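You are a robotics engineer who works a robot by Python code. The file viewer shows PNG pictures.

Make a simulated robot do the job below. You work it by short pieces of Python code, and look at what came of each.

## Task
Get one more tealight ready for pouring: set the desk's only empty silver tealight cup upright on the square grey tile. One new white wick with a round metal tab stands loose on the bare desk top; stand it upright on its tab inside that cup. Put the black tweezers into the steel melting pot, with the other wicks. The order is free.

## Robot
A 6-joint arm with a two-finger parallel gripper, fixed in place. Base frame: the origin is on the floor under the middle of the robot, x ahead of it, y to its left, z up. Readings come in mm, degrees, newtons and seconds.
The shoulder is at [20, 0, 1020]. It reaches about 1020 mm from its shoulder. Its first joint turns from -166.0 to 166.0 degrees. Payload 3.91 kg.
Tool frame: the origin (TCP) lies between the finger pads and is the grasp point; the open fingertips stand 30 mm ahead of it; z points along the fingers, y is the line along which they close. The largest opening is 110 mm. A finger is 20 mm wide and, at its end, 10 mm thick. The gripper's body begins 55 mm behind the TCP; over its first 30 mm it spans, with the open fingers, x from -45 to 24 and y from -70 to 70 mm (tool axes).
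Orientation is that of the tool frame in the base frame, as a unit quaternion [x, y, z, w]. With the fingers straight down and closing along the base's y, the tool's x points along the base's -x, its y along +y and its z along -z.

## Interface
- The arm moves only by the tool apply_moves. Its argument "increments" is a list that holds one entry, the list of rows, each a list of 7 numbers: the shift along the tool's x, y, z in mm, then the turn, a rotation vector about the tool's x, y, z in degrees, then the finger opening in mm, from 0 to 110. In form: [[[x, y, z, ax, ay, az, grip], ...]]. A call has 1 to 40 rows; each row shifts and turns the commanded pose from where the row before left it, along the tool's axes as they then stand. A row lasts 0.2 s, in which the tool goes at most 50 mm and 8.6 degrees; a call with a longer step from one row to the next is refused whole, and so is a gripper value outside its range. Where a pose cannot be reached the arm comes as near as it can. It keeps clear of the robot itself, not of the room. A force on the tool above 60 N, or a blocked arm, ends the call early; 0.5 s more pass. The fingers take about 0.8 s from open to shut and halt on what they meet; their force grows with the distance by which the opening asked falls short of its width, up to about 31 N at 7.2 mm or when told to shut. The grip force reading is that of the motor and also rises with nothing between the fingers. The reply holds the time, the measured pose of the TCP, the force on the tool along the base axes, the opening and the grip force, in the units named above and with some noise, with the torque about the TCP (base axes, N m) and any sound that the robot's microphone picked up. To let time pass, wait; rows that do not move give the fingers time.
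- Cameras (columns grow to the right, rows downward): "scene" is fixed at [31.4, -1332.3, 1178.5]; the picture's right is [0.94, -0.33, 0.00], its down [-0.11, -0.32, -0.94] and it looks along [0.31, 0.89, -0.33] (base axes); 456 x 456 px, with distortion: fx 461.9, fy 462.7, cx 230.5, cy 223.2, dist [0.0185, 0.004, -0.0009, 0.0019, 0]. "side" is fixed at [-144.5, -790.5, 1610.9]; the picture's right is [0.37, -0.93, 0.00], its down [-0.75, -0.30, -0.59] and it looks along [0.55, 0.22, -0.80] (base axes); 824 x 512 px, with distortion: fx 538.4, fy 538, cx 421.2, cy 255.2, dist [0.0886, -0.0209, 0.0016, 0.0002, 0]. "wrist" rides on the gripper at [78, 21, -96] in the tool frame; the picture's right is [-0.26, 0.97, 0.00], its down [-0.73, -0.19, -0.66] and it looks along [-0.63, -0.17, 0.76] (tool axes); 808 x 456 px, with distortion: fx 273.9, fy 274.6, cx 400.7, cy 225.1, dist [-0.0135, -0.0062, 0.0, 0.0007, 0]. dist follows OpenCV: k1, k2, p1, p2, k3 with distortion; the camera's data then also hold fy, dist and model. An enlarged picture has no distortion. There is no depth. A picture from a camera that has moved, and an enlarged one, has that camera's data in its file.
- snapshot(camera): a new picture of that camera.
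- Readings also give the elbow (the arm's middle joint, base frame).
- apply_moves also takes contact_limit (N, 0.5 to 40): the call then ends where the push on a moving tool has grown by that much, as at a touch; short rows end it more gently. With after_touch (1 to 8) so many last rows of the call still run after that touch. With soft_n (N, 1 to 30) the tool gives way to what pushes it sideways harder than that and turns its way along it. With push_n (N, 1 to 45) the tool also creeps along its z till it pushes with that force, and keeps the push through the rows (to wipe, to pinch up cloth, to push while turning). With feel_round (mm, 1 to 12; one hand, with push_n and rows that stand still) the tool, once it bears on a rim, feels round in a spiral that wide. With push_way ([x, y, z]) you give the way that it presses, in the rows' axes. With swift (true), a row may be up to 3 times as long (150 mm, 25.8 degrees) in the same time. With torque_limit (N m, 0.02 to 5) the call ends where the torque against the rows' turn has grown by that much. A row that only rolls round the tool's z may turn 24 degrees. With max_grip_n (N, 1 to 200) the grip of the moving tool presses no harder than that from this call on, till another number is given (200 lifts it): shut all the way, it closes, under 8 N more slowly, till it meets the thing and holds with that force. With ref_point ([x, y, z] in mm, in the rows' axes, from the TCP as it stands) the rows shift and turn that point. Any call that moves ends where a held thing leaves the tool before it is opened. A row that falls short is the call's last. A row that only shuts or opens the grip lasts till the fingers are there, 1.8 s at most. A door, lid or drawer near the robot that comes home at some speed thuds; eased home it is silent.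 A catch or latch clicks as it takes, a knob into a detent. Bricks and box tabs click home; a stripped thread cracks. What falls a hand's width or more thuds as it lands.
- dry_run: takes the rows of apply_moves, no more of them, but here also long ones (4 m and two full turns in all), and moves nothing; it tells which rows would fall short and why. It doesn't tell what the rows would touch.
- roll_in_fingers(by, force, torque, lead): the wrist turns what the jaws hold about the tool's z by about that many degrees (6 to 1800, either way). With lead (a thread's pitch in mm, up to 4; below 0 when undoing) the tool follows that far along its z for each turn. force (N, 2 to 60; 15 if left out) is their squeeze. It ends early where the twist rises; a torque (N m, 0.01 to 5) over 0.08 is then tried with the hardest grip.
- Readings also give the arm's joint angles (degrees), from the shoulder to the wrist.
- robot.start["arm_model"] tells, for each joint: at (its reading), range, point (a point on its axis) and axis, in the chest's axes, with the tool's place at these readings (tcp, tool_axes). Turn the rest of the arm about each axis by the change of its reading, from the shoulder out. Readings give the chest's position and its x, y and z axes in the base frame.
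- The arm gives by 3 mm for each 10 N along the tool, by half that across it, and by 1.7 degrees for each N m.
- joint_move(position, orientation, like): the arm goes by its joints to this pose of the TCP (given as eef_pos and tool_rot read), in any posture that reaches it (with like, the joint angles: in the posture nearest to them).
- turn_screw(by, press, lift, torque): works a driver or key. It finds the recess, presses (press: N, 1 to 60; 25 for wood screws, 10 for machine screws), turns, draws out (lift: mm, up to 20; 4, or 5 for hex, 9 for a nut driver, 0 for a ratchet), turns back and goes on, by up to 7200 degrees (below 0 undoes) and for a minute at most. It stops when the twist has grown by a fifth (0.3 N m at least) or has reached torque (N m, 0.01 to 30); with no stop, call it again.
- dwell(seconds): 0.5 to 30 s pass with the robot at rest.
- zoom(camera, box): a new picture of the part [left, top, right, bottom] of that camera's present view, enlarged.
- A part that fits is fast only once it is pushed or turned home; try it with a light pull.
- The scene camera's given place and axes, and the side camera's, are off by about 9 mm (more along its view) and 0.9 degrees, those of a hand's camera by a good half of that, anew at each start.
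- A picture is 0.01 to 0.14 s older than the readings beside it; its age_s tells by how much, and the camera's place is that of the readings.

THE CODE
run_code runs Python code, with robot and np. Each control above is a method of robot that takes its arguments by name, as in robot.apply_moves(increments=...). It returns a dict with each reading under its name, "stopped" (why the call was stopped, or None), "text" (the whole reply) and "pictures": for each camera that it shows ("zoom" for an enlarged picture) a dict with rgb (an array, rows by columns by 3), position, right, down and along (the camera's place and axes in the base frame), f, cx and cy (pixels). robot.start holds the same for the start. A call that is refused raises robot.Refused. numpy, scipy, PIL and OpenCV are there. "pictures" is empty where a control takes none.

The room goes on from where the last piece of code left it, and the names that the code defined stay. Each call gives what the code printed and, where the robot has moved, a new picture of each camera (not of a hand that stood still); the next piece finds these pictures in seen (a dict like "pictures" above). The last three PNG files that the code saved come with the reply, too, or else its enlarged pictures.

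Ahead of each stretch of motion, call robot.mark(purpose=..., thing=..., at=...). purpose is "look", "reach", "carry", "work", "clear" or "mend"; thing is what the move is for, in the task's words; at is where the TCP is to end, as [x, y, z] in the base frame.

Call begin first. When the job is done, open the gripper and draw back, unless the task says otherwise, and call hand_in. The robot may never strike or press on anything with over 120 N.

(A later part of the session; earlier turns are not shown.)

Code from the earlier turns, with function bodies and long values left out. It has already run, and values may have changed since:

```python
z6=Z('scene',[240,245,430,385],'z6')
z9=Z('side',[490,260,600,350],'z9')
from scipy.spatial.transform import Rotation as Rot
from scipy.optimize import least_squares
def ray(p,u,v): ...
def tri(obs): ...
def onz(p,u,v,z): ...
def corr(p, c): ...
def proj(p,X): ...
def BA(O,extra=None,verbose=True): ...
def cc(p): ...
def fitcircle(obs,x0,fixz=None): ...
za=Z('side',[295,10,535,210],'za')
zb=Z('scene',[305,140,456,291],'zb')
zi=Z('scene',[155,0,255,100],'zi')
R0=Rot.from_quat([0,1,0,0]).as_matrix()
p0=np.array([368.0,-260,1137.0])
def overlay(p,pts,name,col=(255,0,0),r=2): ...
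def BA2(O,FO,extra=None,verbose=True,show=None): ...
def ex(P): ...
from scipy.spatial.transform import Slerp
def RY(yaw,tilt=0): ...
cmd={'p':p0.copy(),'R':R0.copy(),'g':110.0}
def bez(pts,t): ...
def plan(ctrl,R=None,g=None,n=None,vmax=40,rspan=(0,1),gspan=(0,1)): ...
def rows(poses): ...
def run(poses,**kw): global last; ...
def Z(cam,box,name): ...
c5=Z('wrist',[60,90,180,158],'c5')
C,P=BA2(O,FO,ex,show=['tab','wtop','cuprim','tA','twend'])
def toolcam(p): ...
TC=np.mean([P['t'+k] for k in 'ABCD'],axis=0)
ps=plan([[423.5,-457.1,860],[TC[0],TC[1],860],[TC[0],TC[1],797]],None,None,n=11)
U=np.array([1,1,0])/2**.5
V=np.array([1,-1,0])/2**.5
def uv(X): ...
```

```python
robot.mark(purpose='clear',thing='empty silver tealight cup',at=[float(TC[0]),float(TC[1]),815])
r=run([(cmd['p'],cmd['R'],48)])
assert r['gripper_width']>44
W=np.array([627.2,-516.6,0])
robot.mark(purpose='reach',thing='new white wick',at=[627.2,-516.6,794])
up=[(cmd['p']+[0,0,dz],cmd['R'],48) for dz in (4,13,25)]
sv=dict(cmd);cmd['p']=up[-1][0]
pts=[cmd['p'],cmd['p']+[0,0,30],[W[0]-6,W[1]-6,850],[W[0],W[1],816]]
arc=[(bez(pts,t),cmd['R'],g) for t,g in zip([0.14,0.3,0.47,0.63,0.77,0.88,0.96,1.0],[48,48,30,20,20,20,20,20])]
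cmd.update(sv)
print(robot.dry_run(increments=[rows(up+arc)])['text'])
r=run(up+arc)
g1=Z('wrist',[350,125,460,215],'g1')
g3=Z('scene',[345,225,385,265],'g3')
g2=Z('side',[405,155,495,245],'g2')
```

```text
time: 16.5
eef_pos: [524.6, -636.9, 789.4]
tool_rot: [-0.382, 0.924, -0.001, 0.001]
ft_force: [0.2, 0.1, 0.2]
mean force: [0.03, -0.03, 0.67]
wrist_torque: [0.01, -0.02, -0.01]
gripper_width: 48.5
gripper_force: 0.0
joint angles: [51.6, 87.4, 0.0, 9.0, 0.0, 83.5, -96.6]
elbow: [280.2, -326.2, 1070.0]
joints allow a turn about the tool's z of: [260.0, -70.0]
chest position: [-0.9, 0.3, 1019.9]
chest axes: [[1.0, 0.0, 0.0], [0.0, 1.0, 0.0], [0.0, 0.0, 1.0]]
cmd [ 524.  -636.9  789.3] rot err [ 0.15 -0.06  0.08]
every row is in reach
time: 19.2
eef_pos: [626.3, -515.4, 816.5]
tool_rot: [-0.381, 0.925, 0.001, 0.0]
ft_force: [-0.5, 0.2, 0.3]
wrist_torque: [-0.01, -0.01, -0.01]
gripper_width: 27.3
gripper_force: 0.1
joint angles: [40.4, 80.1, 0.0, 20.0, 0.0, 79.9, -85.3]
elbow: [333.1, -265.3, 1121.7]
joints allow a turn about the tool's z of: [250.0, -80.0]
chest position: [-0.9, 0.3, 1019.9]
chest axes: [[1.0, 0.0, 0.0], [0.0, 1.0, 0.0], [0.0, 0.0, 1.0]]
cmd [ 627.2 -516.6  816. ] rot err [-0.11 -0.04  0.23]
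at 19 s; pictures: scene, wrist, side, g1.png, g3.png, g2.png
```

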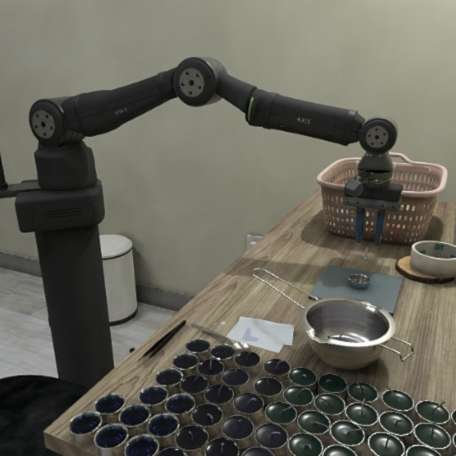

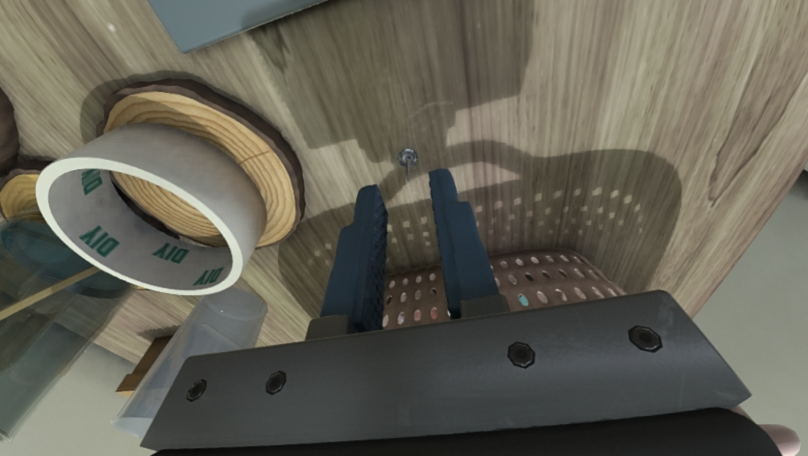

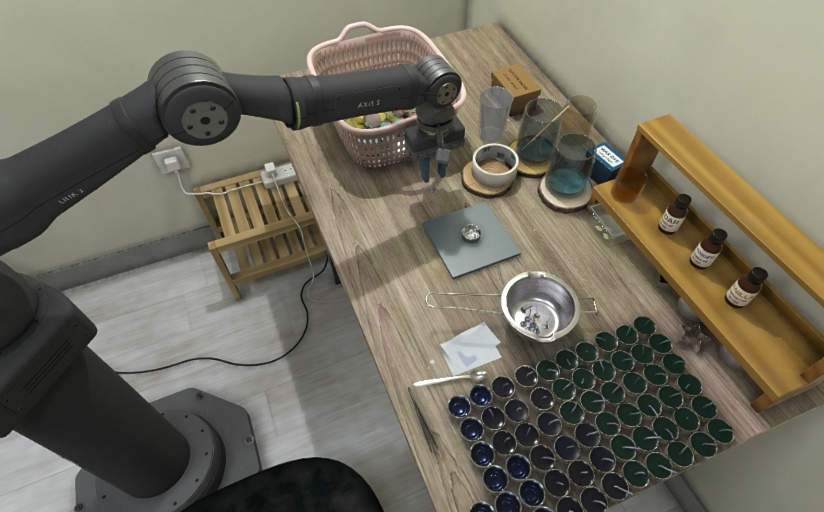

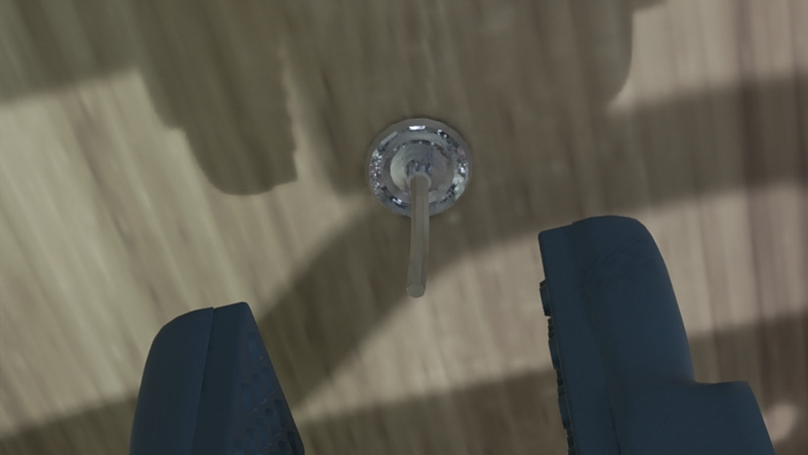

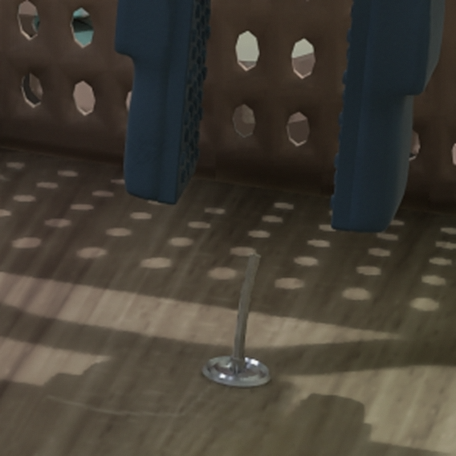

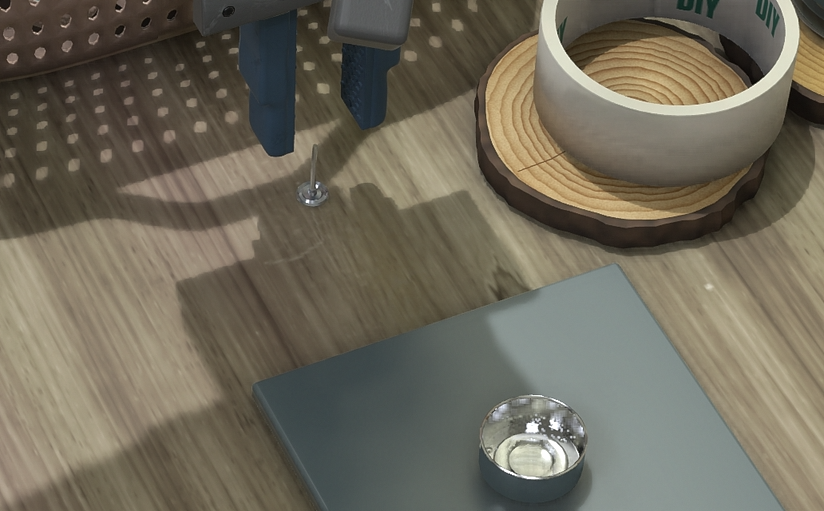

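```python
tz=816.3
print('top',onz(toolcam(g1),415,290,tz-774.6),'tab',onz(toolcam(g1),419,168,tz-750.3))
print(onz(toolcam(g1),246,301,29.8),onz(toolcam(g1),538,233,29.8))
print('scene/side fingertips',tri([(cc(g3),175,204),(cc(g2),294,152)]),tri([(cc(g3),332,228),(cc(g2),363,129)]))
print(tri([(cc(g3),255,256),(cc(g2),316,146),(cc(g1),415,290)]))
print('cup',fitcircle([(cc(g2),[(479,437),(588,436),(533,395),(535,479)])],[524,-637,771,19],fixz=771.3))
```

```text
top [-0.75453153  0.39824788 41.7       ] tab [ 0.71876148  1.8174006  66.        ]
[  9.70254887 -14.31923154  29.8       ] [ 9.61556578 14.74729361 29.8       ]
scene/side fingertips (array([ 610.23160286, -514.08605827,  786.62839285]), [0.2, 0.2]) (array([ 631.64530049, -533.63919156,  785.94987179]), [0.1, 0.1])
(array([ 627.83476644, -515.72551054,  773.91464454]), [0.3, 0.8, 1.0])
cup (array([ 526.24, -636.89,  771.24,   19.13]), array([ 0.2,  0.2, -0.3, -0.3]))
at 19 s; pictures: none, as the robot has not moved
```

```python
robot.mark(purpose='reach',thing='new white wick',at=[626.9,-516.1,794.5])
r=run(plan([[626.9,-516.1,794.3]],None,13,n=4,gspan=(0,0.05)))
r=run([(cmd['p'],cmd['R'],0)],max_grip_n=3)
h1=Z('wrist',[350,140,460,230],'h1')
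h3=Z('scene',[345,225,385,265],'h3')
h2=Z('side',[410,165,460,200],'h2')
```

```text
time: 20.5
eef_pos: [626.7, -515.6, 795.3]
tool_rot: [-0.381, 0.925, 0.001, -0.001]
ft_force: [-0.1, -0.3, 0.0]
wrist_torque: [0.0, 0.03, 0.01]
gripper_width: 12.3
gripper_force: 0.1
joint angles: [40.4, 81.5, 0.0, 20.3, 0.0, 78.2, -85.3]
elbow: [335.3, -269.3, 1108.0]
joints allow a turn about the tool's z of: [250.0, -80.0]
chest position: [-0.9, 0.3, 1019.9]
chest axes: [[1.0, 0.0, 0.0], [0.0, 1.0, 0.0], [0.0, 0.0, 1.0]]
cmd [ 626.9 -516.1  794.3] rot err [-0.15  0.06  0.23]
time: 21.5
eef_pos: [626.7, -515.6, 795.3]
tool_rot: [-0.381, 0.925, 0.001, -0.001]
ft_force: [-0.4, 0.1, 0.1]
mean force: [-0.04, 0.08, -0.03]
wrist_torque: [-0.02, -0.01, 0.02]
gripper_width: 0.3
gripper_force: 31.2
joint angles: [40.4, 81.5, 0.0, 20.3, 0.0, 78.2, -85.3]
elbow: [335.3, -269.3, 1108.0]
joints allow a turn about the tool's z of: [250.0, -80.0]
chest position: [-0.9, 0.3, 1019.9]
chest axes: [[1.0, 0.0, 0.0], [0.0, 1.0, 0.0], [0.0, 0.0, 1.0]]
cmd [ 626.9 -516.1  794.3] rot err [-0.15  0.06  0.23]
at 22 s; pictures: scene, wrist, side, h1.png, h3.png, h2.png
```

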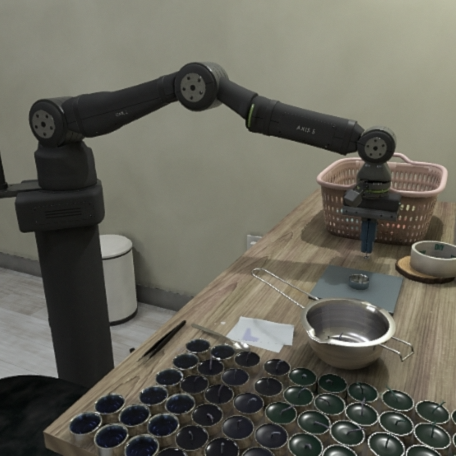

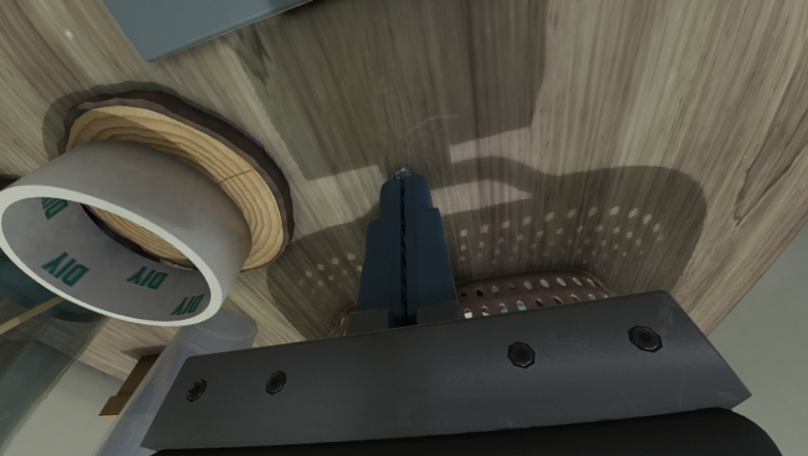

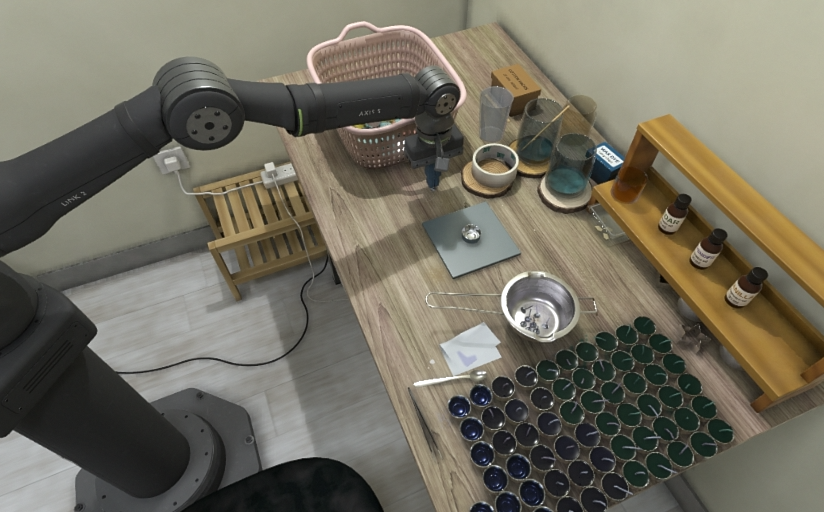

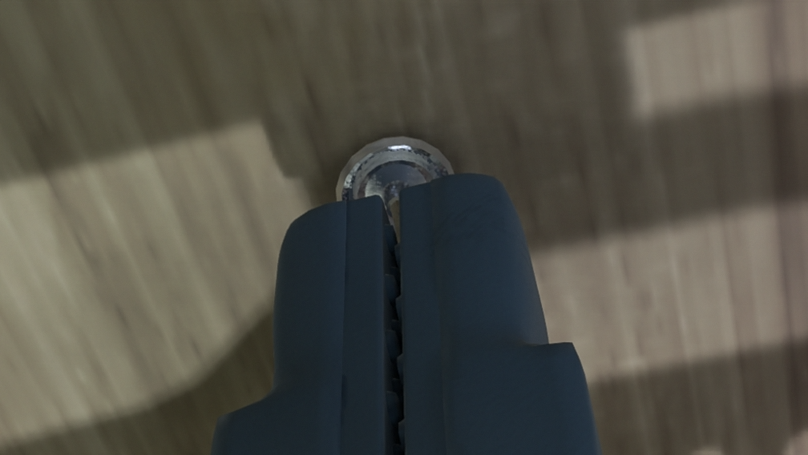

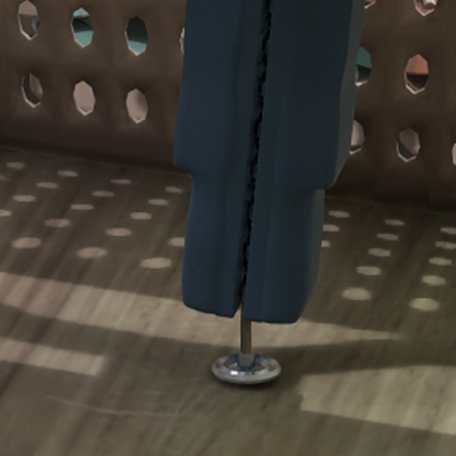

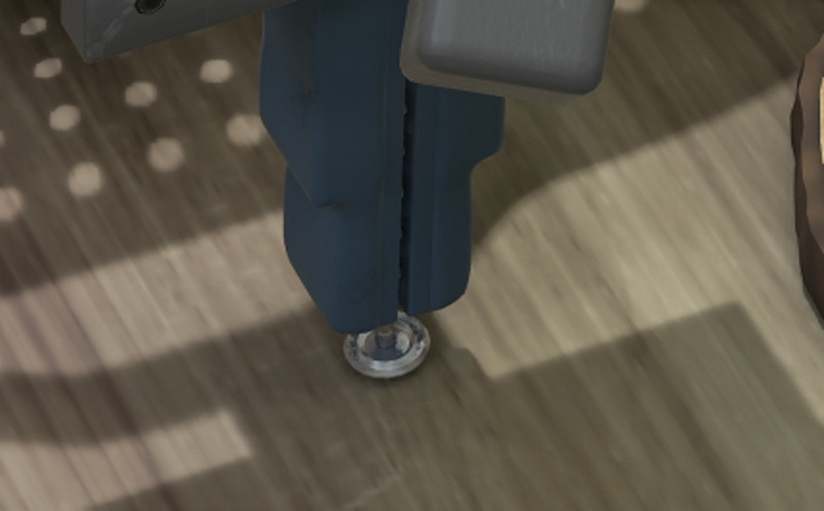

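```python
CUP=np.array([524.6,-636.6])
robot.mark(purpose='carry',thing='new white wick',at=[524.6,-636.6,803])
ps=plan([[625,-518,865],[CUP[0],CUP[1],870],[CUP[0],CUP[1],823]],None,None,n=10)
print(robot.dry_run(increments=[rows(ps)])['text'])
r=run(ps)
i1=Z('wrist',[340,120,470,220],'i1')
i3=Z('scene',[335,250,385,300],'i3')
i2=Z('side',[440,205,500,250],'i2')
```

```text
every row is in reach
time: 23.9
eef_pos: [524.7, -636.8, 822.9]
tool_rot: [-0.381, 0.925, 0.001, -0.001]
ft_force: [-0.1, 0.2, 0.0]
wrist_torque: [-0.02, 0.02, 0.0]
gripper_width: 0.3
gripper_force: 30.8
joint angles: [51.6, 84.8, 0.0, 9.4, 0.0, 85.8, -96.6]
elbow: [278.7, -327.4, 1087.9]
joints allow a turn about the tool's z of: [260.0, -70.0]
chest position: [-0.9, 0.3, 1019.9]
chest axes: [[1.0, -0.0001, 0.0], [0.0001, 1.0, 0.0], [0.0, 0.0, 1.0]]
cmd [ 524.6 -636.6  823. ] rot err [-0.15  0.06  0.23]
at 24 s; pictures: scene, wrist, side, i1.png, i3.png, i2.png
```

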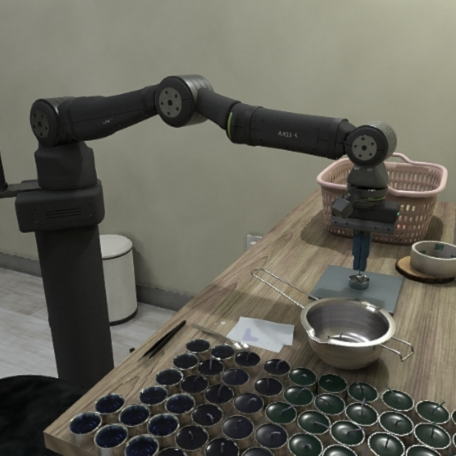

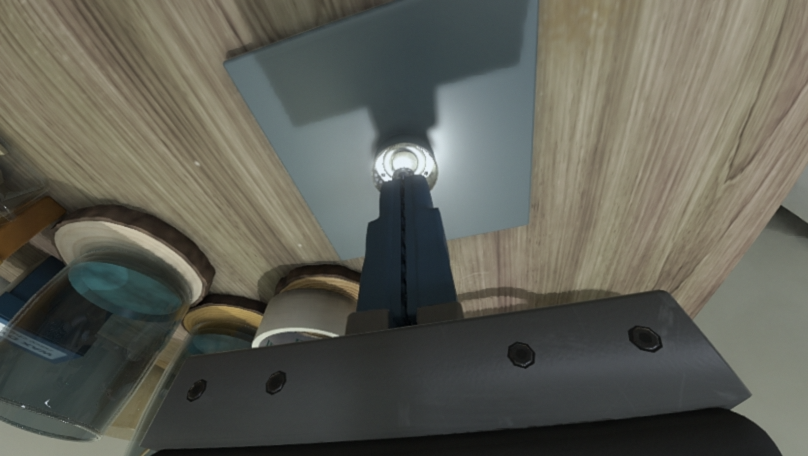

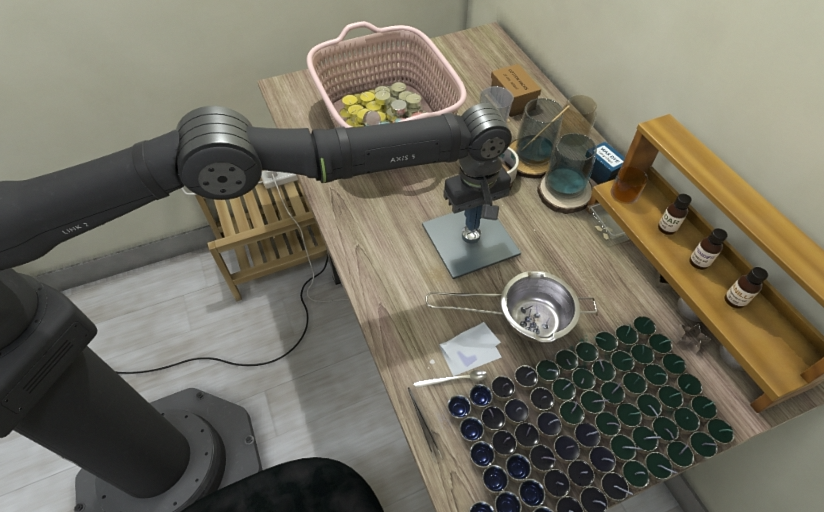

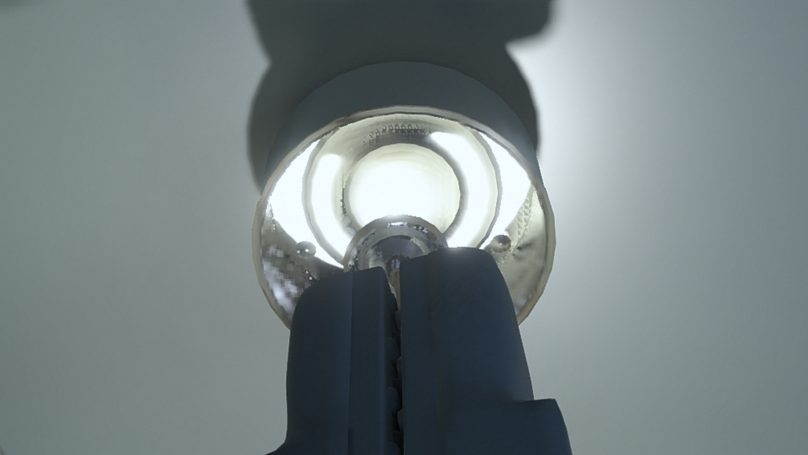

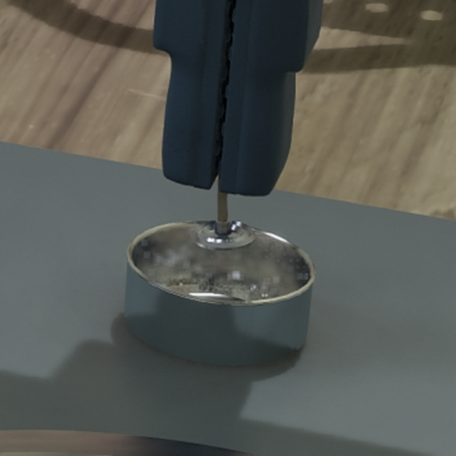

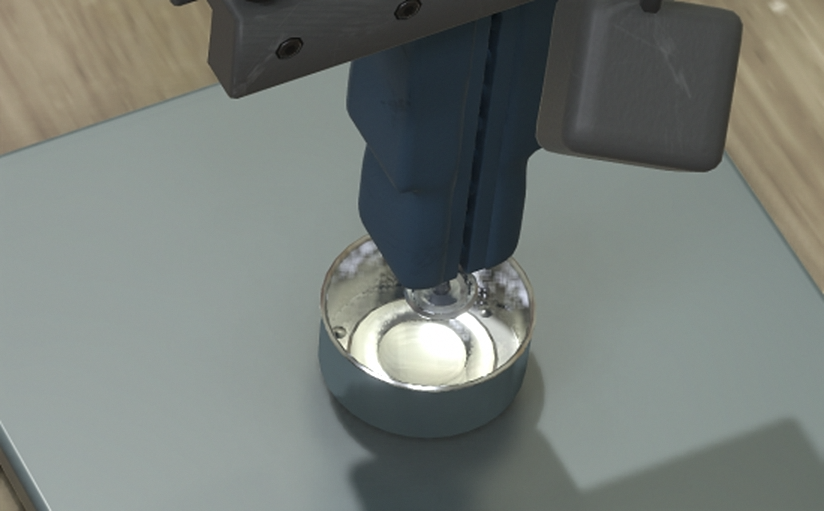

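```python
T,e=tri([(cc(i3),224,236),(cc(i2),441,292),(cc(i1),394,262)]);print('tab',T,e)
K,e=tri([(cc(i3),220,262),(cc(i2),427,309),(cc(i1),403,243)]);print('rim',K,e)
Fl,e=tri([(cc(i2),422,352),(cc(i1),405,195)]);print('floor',Fl,e)
print(fitcircle([(cc(i3),[(126,255),(315,269),(220,305)]),(cc(i2),[(320,300),(535,315),(425,393)]),(cc(i1),[(252,240),(554,238),(400,105)])],[524,-637,771,19]))
print('tab at pick',tri([(cc(h3),246,367),(cc(h2),387,344),(cc(h1),394,190)]))
```

```text
tab [ 525.00990362 -638.58780917  778.22371659] [0.1, 0.8, 0.8]
rim [ 526.00945786 -636.48362001  771.05741996] [0.2, 0.5, 0.5]
floor [ 524.6601987  -636.72068987  760.57182867] [0.6, 0.6]
(array([ 526.69, -635.99,  770.53,   19.08]), array([ 0.1,  0.2,  1.4, -4.5,  3. ,  2.9, -1.5,  3.6, -3.2]))
tab at pick (array([ 626.24727379, -517.92453736,  751.66222923]), [0.5, 0.3, 0.8])
at 24 s; pictures: none, as the robot has not moved
```

```python
ps=[(np.array(p),cmd['R'],0) for p in [[525.0,-635.9,820],[525.5,-634.9,815],[525.5,-634.9,810],[525.5,-634.9,806.5],[525.5,-634.9,804.5],[525.5,-634.9,803.2],[525.5,-634.9,802.3]]]
r=run(ps,contact_limit=1.5)
i1=Z('wrist',[340,130,470,230],'i1')
i3=Z('scene',[335,250,385,300],'i3')
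i2=Z('side',[440,205,500,250],'i2')
```

```text
time: 25.9
eef_pos: [525.3, -633.9, 803.3]
tool_rot: [-0.381, 0.925, 0.001, -0.001]
ft_force: [0.1, 0.1, 0.4]
wrist_torque: [0.0, 0.0, -0.01]
gripper_width: 0.3
gripper_force: 31.1
joint angles: [51.5, 86.0, 0.0, 9.9, 0.0, 84.2, -96.4]
elbow: [279.7, -323.7, 1078.9]
joints allow a turn about the tool's z of: [260.0, -70.0]
chest position: [-0.9, 0.3, 1019.9]
chest axes: [[1.0, 0.0, 0.0], [0.0, 1.0, 0.0], [0.0, 0.0, 1.0]]
stopped in row 7: the force on the tool changed by as much as was asked; the commanded pose now lies on the row's line, as far along as the tool got
cmd [ 525.3 -633.9  803.3] rot err [-0.15  0.06  0.23]
at 26 s; pictures: scene, wrist, side, i1.png, i3.png, i2.png
```

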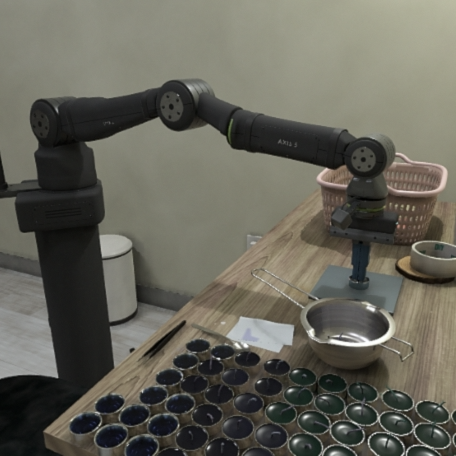

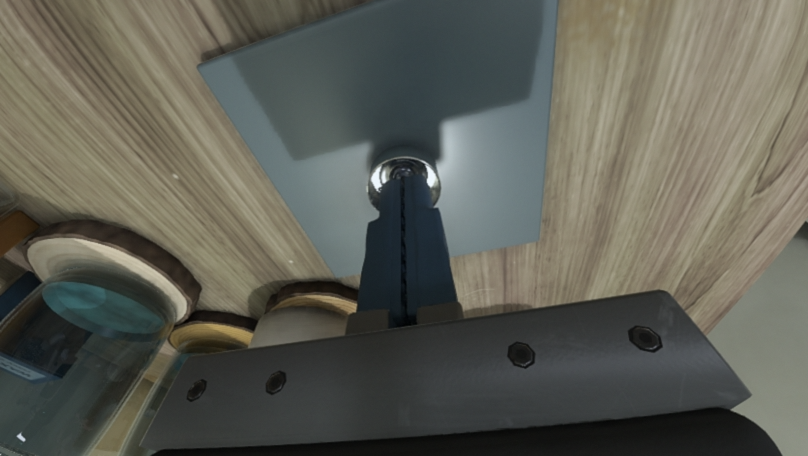

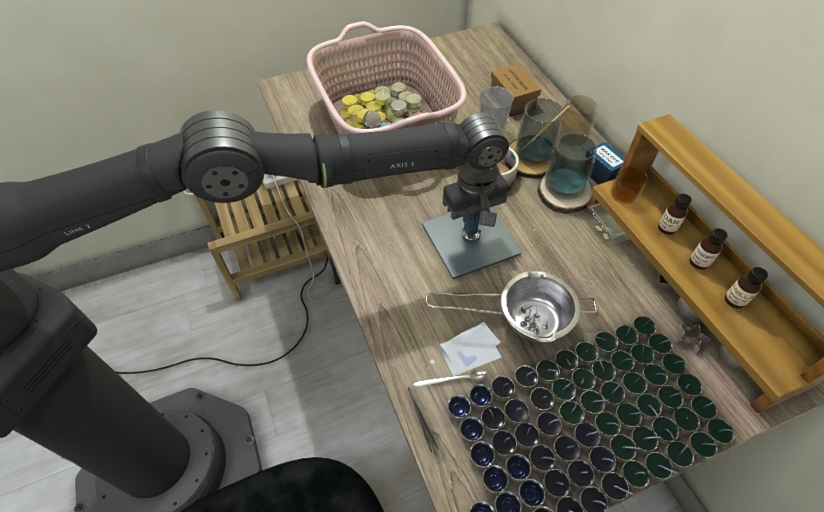

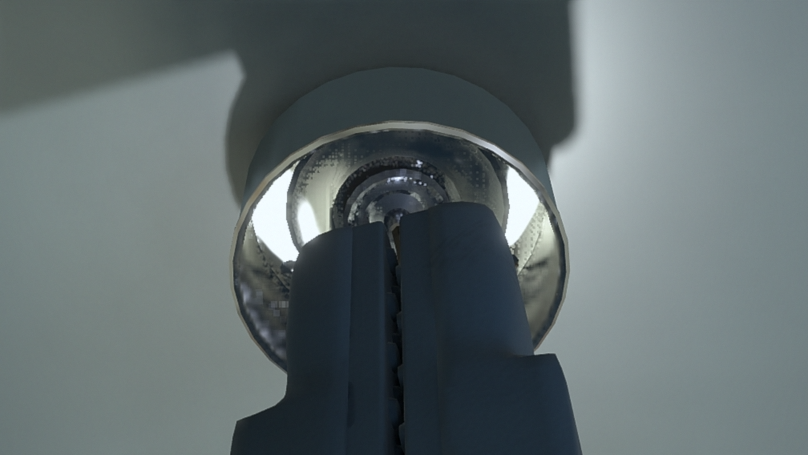

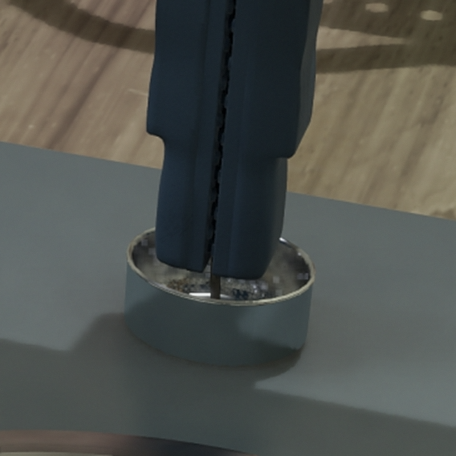

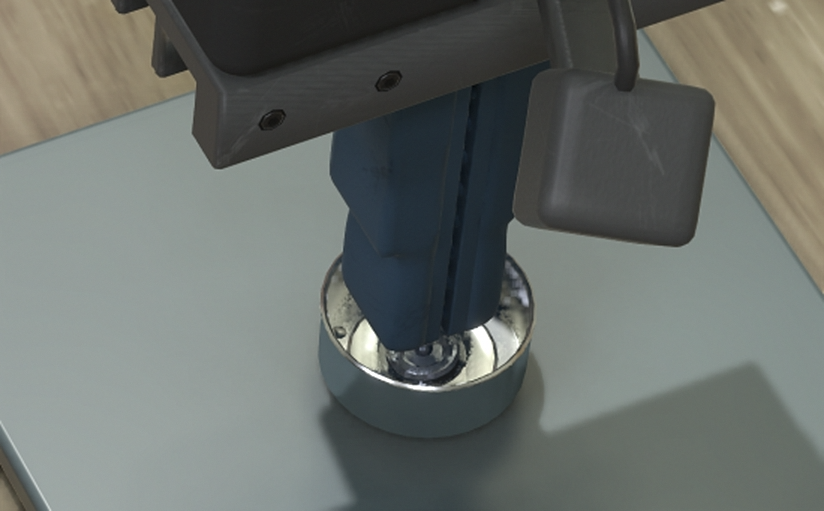

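```python
cmd['p']=np.array([525.5,-634.9,803.0])
robot.mark(purpose='clear',thing='new white wick',at=[525.5,-634.9,835])
r=run([(cmd['p'],cmd['R'],13)])
i1=Z('wrist',[340,130,470,230],'i1')
j2=Z('side',[510,300,566,345],'j2')
j3=Z('scene',[298,280,402,384],'j3')
```

```text
time: 26.7
eef_pos: [525.3, -633.9, 803.2]
tool_rot: [-0.381, 0.925, 0.001, -0.001]
ft_force: [-0.1, -1.7, 0.3]
mean force: [-0.24, 0.36, 0.47]
wrist_torque: [-0.01, 0.01, 0.0]
gripper_width: 13.2
gripper_force: 0.1
joint angles: [51.5, 86.0, 0.0, 9.9, 0.0, 84.2, -96.4]
elbow: [279.7, -323.7, 1078.9]
joints allow a turn about the tool's z of: [260.0, -70.0]
chest position: [-0.9, 0.3, 1019.9]
chest axes: [[1.0, 0.0, 0.0], [0.0, 1.0, 0.0], [0.0, 0.0, 1.0]]
cmd [ 525.5 -634.9  803. ] rot err [-0.15  0.06  0.23]
at 27 s; pictures: scene, wrist, side, i1.png, j2.png, j3.png
```

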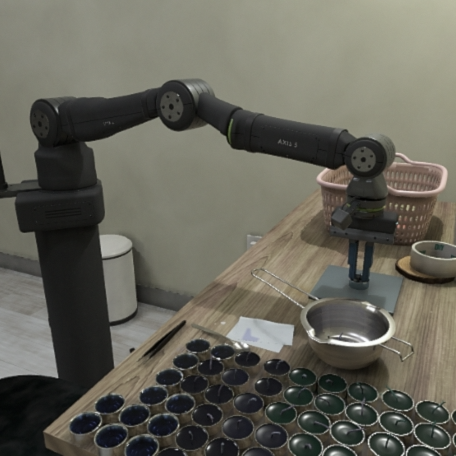

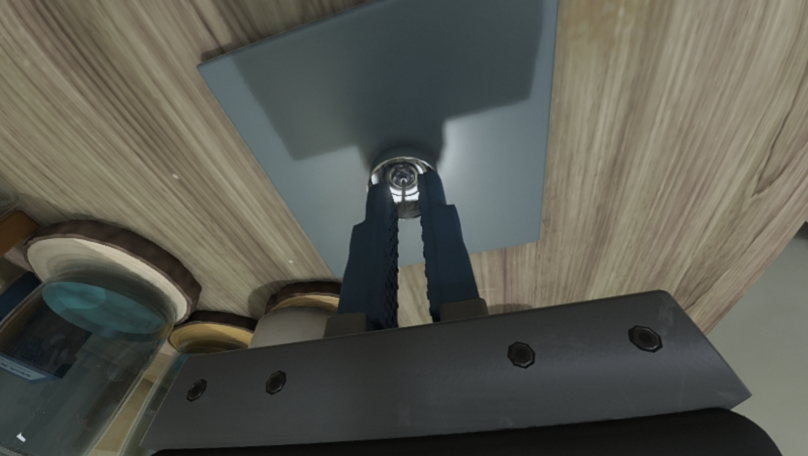

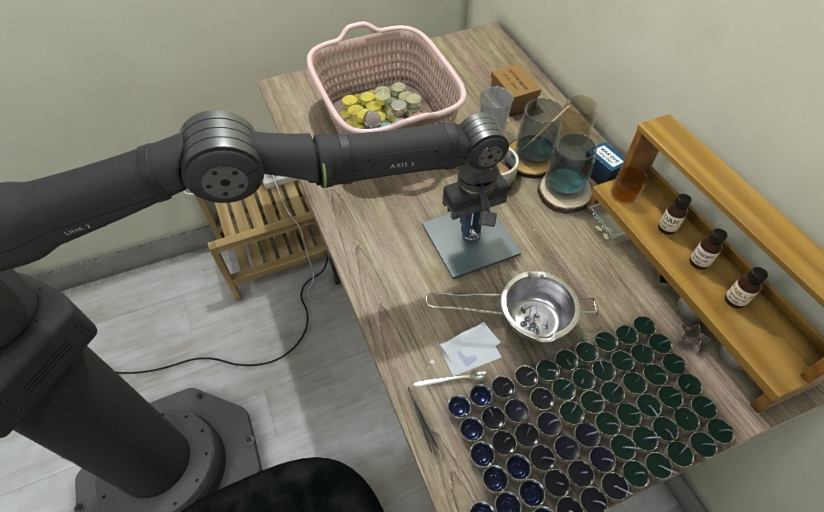

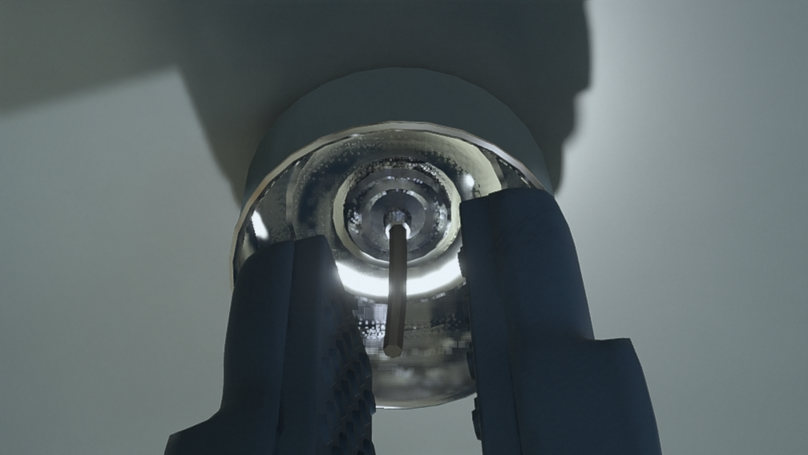

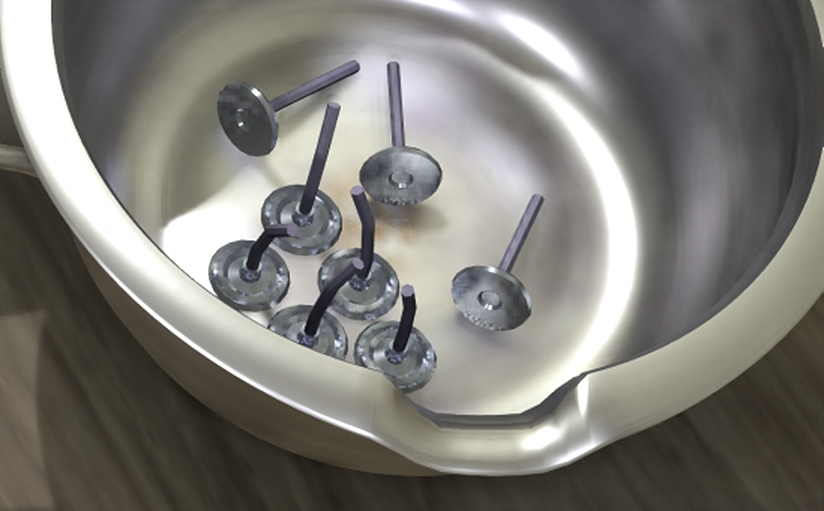

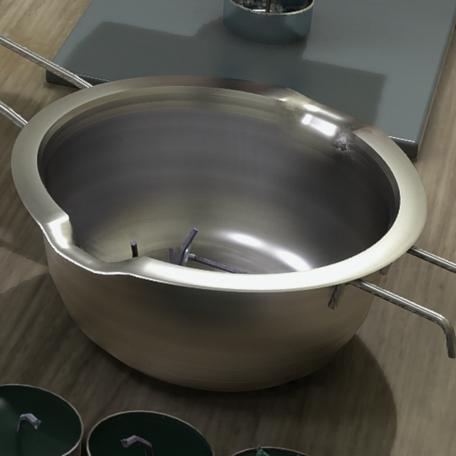

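```python
po,_=fitcircle([(cc(z9),[(166,230),(196,145),(270,85),(480,95),(560,160),(607,270),(575,365),(500,430),(300,415),(205,340)]),(cc(z6),[(146,232),(180,196),(240,186),(350,220),(372,260),(340,293),(270,303),(160,266)])],[400,-800,810,70])
pi_,_=fitcircle([(cc(z9),[(193,230),(222,152),(285,104),(470,114),(545,178),(581,270),(555,345),(490,402),(300,392),(225,325)]),(cc(z6),[(160,232),(190,201),(240,193),(340,225),(358,258),(330,285),(270,294)])],[400,-800,810,60])
print(po,pi_)
PC=np.array([pi_[0],pi_[1],0])
# outer profile from silhouette rays
sil=[(48,270),(60,300),(78,330),(100,352),(130,371),(170,386),(210,391),(250,389),(290,379),(320,365),(350,338),(370,308),(383,283)]
rs=[ray(cc(j3),*s) for s in sil]
for z in [749,750,752,755,758,762,766,770,775,780,790]:
    print(z,round(min(np.linalg.norm((o+d*(z-o[2])/d[2]-PC)[:2]) for o,d in rs),1))
wk=[]
for (a,b) in [((247,119),(357,66)),((401,177),(393,64)),((491,298),(538,197))]:
    A=onz(cc(j2),*a,756.3);B=onz(cc(j2),*b,751.5);wk.append((A,B));print('lying',(A-PC).round(1),(B-PC).round(1),np.linalg.norm(A-B).round(1))
for (a,b) in [((301,219),(333,106)),((249,275),(290,230)),((358,284),(357,191)),((307,340),(358,264)),((395,356),(408,290))]:
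    A=onz(cc(j2),*a,751.3);o,d=ray(cc(j2),*b);print('standing',(A-PC).round(1),[(onz(cc(j2),*b,z)-PC).round(1) for z in (765,774)])
for b in [(333,106),(290,230),(357,191),(358,264)]:
    for c in [(193,231),(134,243),(171,249)]:
        X,e=tri([(cc(j2),*b),(cc(j3),*c)])
        if e[0]<1: print(b,c,(X-PC).round(1),e)
for k in ['twend','tip1','tip2','spoon','hook1','hook2']: print(k,P[k].round(1))
```

```text
[ 390.31 -803.78  805.64   66.75] [ 390.4  -803.72  805.6    58.54]
749 39.4
750 40.4
752 42.3
755 45.4
758 47.7
762 49.8
766 51.9
770 53.3
775 54.8
780 56.3
790 60.1
lying [  7.3  23.8 756.3] [ 26.7   9.8 751.5] 24.4
lying [  6.   -1.9 756.3] [ 29.2   4.4 751.5] 24.6
lying [-10.3 -20.6 756.3] [ 13.5 -23.4 751.5] 24.4
standing [ -4.3  11.  751.3] [array([  9.2,  11.6, 765. ]), array([  3.5,  11.6, 774. ])]
standing [-17.3  16.1 751.3] [array([-15.3,  12.1, 765. ]), array([-20.8,  12.2, 774. ])]
standing [-1.250e+01 -5.000e-01  7.513e+02] [array([ -4.6,   4.1, 765. ]), array([-10.2,   4.2, 774. ])]
standing [-25.3   4.5 751.3] [array([-1.73e+01,  6.00e-01,  7.65e+02]), array([-22.8,   0.8, 774. ])]
standing [-23.   -9.2 751.3] [array([-19. ,  -7.8, 765. ]), array([-24.4,  -7.6, 774. ])]
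(333, 106) (193, 231) [  1.1  11.7 776.6] [0.6, 0.6]
(290, 230) (134, 243) [-22.3  12.2 776.4] [0.0, 0.0]
(357, 191) (171, 249) [-12.4   4.3 776.9] [0.4, 0.4]
(358, 264) (134, 243) [-29.5   1.  784.9] [0.0, 0.0]
twend [ 184.5 -639.8  753.6]
tip1 [  90.6 -723.5  752.4]
tip2 [  98.8 -731.6  752.5]
spoon [ 192.9 -646.7  748.3]
hook1 [ 436.2 -887.5  804.3]
hook2 [ 410.6 -897.3  803.5]
at 27 s; pictures: none, as the robot has not moved
```

```python
E=P['twend'].copy();M=(P['tip1']+P['tip2'])/2;a=(M-E)*[1,1,0];Ltw=np.linalg.norm(a);a/=Ltw
yaw=np.degrees(np.arctan2(-a[1],-a[0]));print(Ltw,yaw)
Rg=RY(yaw,-45);print(Rg.round(3))
corner=E+a*48;corner[2]=750.3
pg=corner-Rg@np.array([-10,0,30]);ph=pg+[0,0,28]
print('grasp',pg)
am=robot.start['arm_model']
def fk(q):
    T=np.eye(4)
    for qi,at,pt,ax in zip(q,am['at'],am['point'],am['axis']):
        if np.linalg.norm(ax)<.5: continue
        Rm=Rot.from_rotvec(np.array(ax)/np.linalg.norm(ax)*np.radians(qi-at)).as_matrix();A=np.eye(4);A[:3,:3]=Rm;A[:3,3]=np.array(pt)-Rm@pt;T=T@A
    return T[:3,:3]@am['tcp']+T[:3,3]+[0,0,1020],T[:3,:3]@np.array(am['tool_axes']).T
def ik(p,R,q0):
    def f(q):
        a_,b_=fk(q);return np.r_[a_-p,Rot.from_matrix(R.T@b_).as_rotvec(degrees=True)*4,q[2]]
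    s=least_squares(f,q0);return s.x,np.linalg.norm(s.fun)
def box(x,y,z,n=5): return np.array([[i,j,k] for i in np.linspace(*x,n) for j in np.linspace(*y,2*n) for k in np.linspace(*z,n)])
HAND=np.vstack([box((-10,10),(-28,28),(-55,30)),box((-48,30),(-72,72),(-110,-55)),box((-45,45),(-45,45),(-250,-110)),box((55,110),(-5,47),(-125,-75))])
HDL=np.vstack([np.linspace([319+s*11,-620+s*4.4,817],[366+s*14,-741+s*5.5,805],30) for s in(-1,0,1)])
def clear(poses): return [int(np.min(np.linalg.norm((p+HAND@R.T)[:,None]-HDL[None],axis=2))) for p,R,g in poses]
up=[(cmd['p']+[0,0,dz],cmd['R'],13) for dz in (4,13,26)]
pts=[up[-1][0],up[-1][0]+[0,0,90],[330,-640,930],ph+[0,0,150],ph]
X=np.array([bez(pts,t) for t in np.linspace(0,1,400)]);L=np.r_[0,np.cumsum(np.linalg.norm(np.diff(X,axis=0),axis=1))]
w=np.array([20,30,40,45,45,45,45,45,42,35,27,18,9,3.]);s=np.cumsum(w)/w.sum();print(L[-1],w.sum())
sl=Slerp([0,1],Rot.from_matrix([cmd['R'],Rg]))
arc=[(np.array([np.interp(si*L[-1],L,X[:,k]) for k in range(3)]),sl(np.clip((si-0.2)/0.76,0,1)).as_matrix(),28) for si in s]
toTw=up+arc
print(clear(toTw),clear([(pg,Rg,0)]))
print(robot.dry_run(increments=[rows(toTw+[(pg,Rg,28)])])['text'])
q=np.array(last['joint angles'])
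for p_,R_,g_ in toTw+[(pg,Rg,0)]:
    q,e=ik(p_,R_,q);print(p_.round(0),q.round(0),round(e,2))
tipT=Rg.T@(np.r_[M[:2],753.5]-pg);endT=Rg.T@(np.r_[E[:2],752.5]-pg);print(tipT,endT)
for yw in (85,90,97,102):
    Rp=RY(yw,-16);pp=PC+[0,-40,753]-Rp@tipT
    qq,e=ik(pp,Rp,q);print(yw,pp.round(1),qq.round(0),round(e,2),(pp+Rp@endT-PC).round(1))
```

```text
125.5299943375261 44.328815393145746
[[-0.506 -0.699  0.506]
 [-0.494  0.715  0.494]
 [-0.707  0.    -0.707]]
grasp [ 129.95398424 -693.13108267  764.44213562]
500.41989719378836 449.0
[90, 97, 109, 126, 132, 104, 78, 67, 69, 78, 96, 120, 139, 149, 154, 157, 157] [166]
every row is in reach
[ 526. -635.  807.] [ 51.  86.  -0.  10.  -0.  84. -96.] 0.0
[ 526. -635.  816.] [ 51.  85.  -0.  10.  -0.  85. -96.] 0.0
[ 526. -635.  829.] [ 51.  84.  -0.  10.  -0.  86. -96.] 0.0
[ 521. -635.  851.] [ 52.  82.  -0.  12.  -0.  86. -97.] 0.0
[ 499. -636.  875.] [ 53.  76.   0.  19.  -0.  85. -98.] 0.0
[ 459. -639.  895.] [  56.   70.   -0.   29.    0.   81. -101.] 0.0
[ 411. -644.  908.] [  60.   66.   -0.   35.    6.   81. -106.] 0.0
[ 362. -650.  914.] [  65.   64.   -0.   39.   11.   82. -112.] 0.0
[ 312. -658.  915.] [  71.   63.   -0.   40.   16.   84. -118.] 0.0
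[ 263. -666.  911.] [  76.   65.   -0.   40.   20.   88. -123.] 0.0
[ 215. -674.  900.] [  81.   67.    0.   37.   24.   93. -128.] 0.0
[ 174. -683.  880.] [  85.   72.    0.   33.   27.   98. -131.] 0.0
[ 147. -689.  853.] [  88.   77.   -0.   28.   29.  102. -133.] 0.0
[ 134. -692.  825.] [  89.   82.    0.   23.   31.  106. -133.] 0.0
[ 131. -693.  806.] [  90.   85.   -0.   20.   32.  107. -133.] 0.0
[ 130. -693.  796.] [  90.   86.   -0.   19.   32.  106. -134.] 0.0
[ 130. -693.  792.] [  90.   87.   -0.   19.   32.  106. -134.] 0.0
[ 130. -693.  764.] [  90.   90.    0.   17.   32.  105. -134.] 0.0
[ 4.25592430e+01  1.32619860e-14 -2.70847264e+01] [-4.54967604e+01  1.86642321e-15  6.23854906e+01]
85 [ 394.6 -795.5  738.7] [  67.   99.   -0.   -8.    8.   90. -151.] 82.23 [  9.5  68.9 691.3]
90 [ 390.4 -795.3  738.7] [  67.   99.    0.   -8.    6.   90. -156.] 82.48 [  0.   69.3 691.3]
97 [ 384.5 -795.7  738.7] [  66.   99.   -0.   -8.    5.   91. -163.] 82.75 [-13.3  68.5 691.3]
102 [ 380.3 -796.4  738.7] [  66.   99.   -0.   -8.    3.   91. -168.] 82.89 [-22.7  66.9 691.3]
at 27 s; pictures: scene, wrist, side
```

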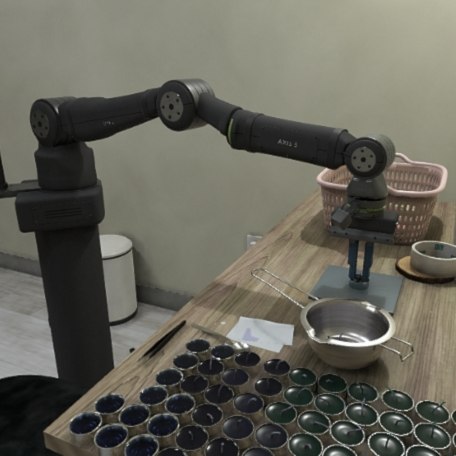

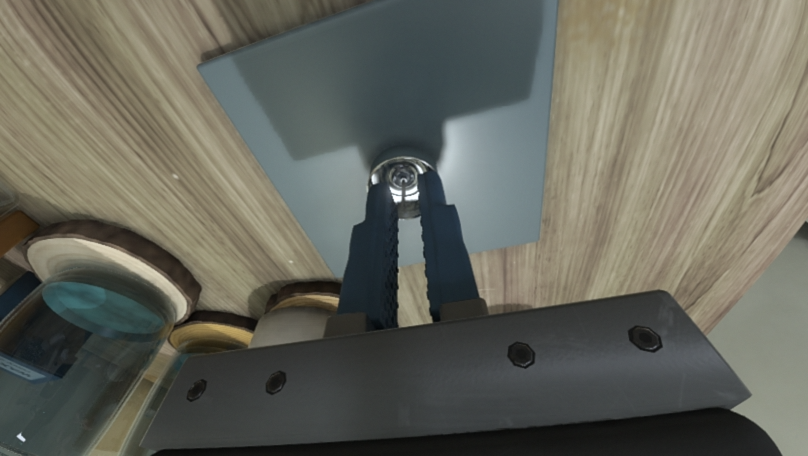

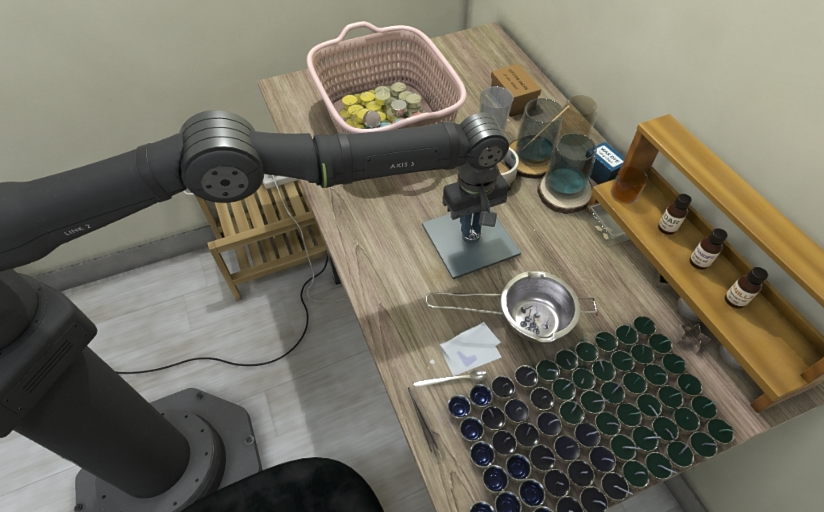

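```python
Rg=RY(yaw,45);print(Rg.round(3))
pg=corner-Rg@np.array([-10,0,30]);ph=pg+[0,0,28]
print('grasp',pg)
pts=[up[-1][0],up[-1][0]+[0,0,80],[330,-640,915],ph+[-5,-5,140],ph]
X=np.array([bez(pts,t) for t in np.linspace(0,1,400)]);L=np.r_[0,np.cumsum(np.linalg.norm(np.diff(X,axis=0),axis=1))]
w=np.array([20,30,40,45,45,45,45,45,42,35,27,18,9,3.]);s=np.cumsum(w)/w.sum();print(L[-1],w.sum())
sl=Slerp([0,1],Rot.from_matrix([cmd['R'],Rg]))
arc=[(np.array([np.interp(si*L[-1],L,X[:,k]) for k in range(3)]),sl(np.clip((si-0.1)/0.86,0,1)).as_matrix(),28) for si in s]
toTw=up+arc
print(clear(toTw),clear([(pg,Rg,0)]))
print(robot.dry_run(increments=[rows(toTw+[(pg,Rg,28)])])['text'])
q=np.array(last['joint angles'])
for p_,R_,g_ in toTw+[(pg,Rg,0)]:
    q,e=ik(p_,R_,q);print(p_.round(0),q.round(0),round(e,2))
tipT=Rg.T@(np.r_[M[:2],753.5]-pg);endT=Rg.T@(np.r_[E[:2],752.5]-pg);print(tipT,endT)
for yw in (85,90,97,102):
    Rp=RY(yw,16);pp=PC+[0,-40,753]-Rp@tipT
    qq,e=ik(pp,Rp,q);print(yw,pp.round(1),qq.round(0),round(e,2),(pp+Rp@endT-PC).round(1))
```

```text
[[-0.506 -0.699 -0.506]
 [-0.494  0.715 -0.494]
 [ 0.707  0.    -0.707]]
grasp [ 160.30334926 -663.48456445  778.58427125]
455.8648702394456 449.0
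[90, 97, 109, 124, 131, 102, 74, 62, 61, 68, 91, 90, 72, 59, 47, 40, 38] [21]
every row is in reach
[ 526. -635.  807.] [ 51.  86.  -0.  10.  -0.  84. -96.] 0.0
[ 526. -635.  816.] [ 51.  85.  -0.  10.  -0.  85. -96.] 0.0
[ 526. -635.  829.] [ 51.  84.  -0.  10.  -0.  86. -96.] 0.0
[ 521. -635.  848.] [ 52.  82.  -0.  12.  -0.  86. -97.] 0.0
[ 499. -636.  870.] [ 53.  77.   0.  20.  -1.  84. -98.] 0.0
[ 463. -638.  887.] [ 54.  70.  -0.  30.  -5.  79. -98.] 0.0
[ 419. -641.  899.] [ 55.  65.   0.  39. -11.  74. -97.] 0.0
[ 374. -644.  906.] [ 57.  60.   0.  47. -16.  70. -96.] 0.0
[ 328. -648.  910.] [ 59.  57.   0.  54. -23.  65. -95.] 0.0
[ 283. -652.  909.] [ 61.  54.  -0.  61. -29.  61. -92.] 0.0
[ 238. -656.  902.] [ 63.  53.   0.  66. -37.  56. -88.] 0.0
[ 199. -661.  886.] [ 65.  53.  -0.  71. -45.  52. -83.] 0.0
[ 173. -663.  862.] [ 66.  55.   0.  73. -53.  49. -76.] 0.0
[ 163. -664.  837.] [ 67.  57.  -0.  74. -60.  48. -69.] 0.0
[ 160. -664.  819.] [ 67.  59.  -0.  75. -63.  48. -66.] 0.0
[ 160. -664.  810.] [ 67.  60.   0.  75. -64.  48. -65.] 0.0
[ 160. -663.  807.] [ 67.  60.   0.  74. -64.  47. -64.] 0.0
[ 160. -663.  779.] [ 67.  63.   0.  74. -66.  47. -62.] 0.0
[4.70847264e+01 2.90835064e-15 8.25592430e+01] [-4.23854906e+01 -8.48721213e-15 -5.49676042e+00]
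85 [ 396.3 -776.   819.4] [  62.   87.    0.    7.   -9.   73. -145.] 0.0 [  9.6  69.9 813. ]
90 [ 390.4 -775.7  819.4] [  63.   84.    0.   12.   -8.   69. -151.] 0.0 [  0.   70.3 813. ]
97 [ 382.1 -776.2  819.4] [  64.   82.    0.   16.   -6.   66. -159.] 0.0 [-13.4  69.5 813. ]
102 [ 376.3 -777.2  819.4] [  64.   81.    0.   18.   -4.   65. -165.] 0.0 [-22.9  67.9 813. ]
at 27 s; pictures: scene, wrist, side
```

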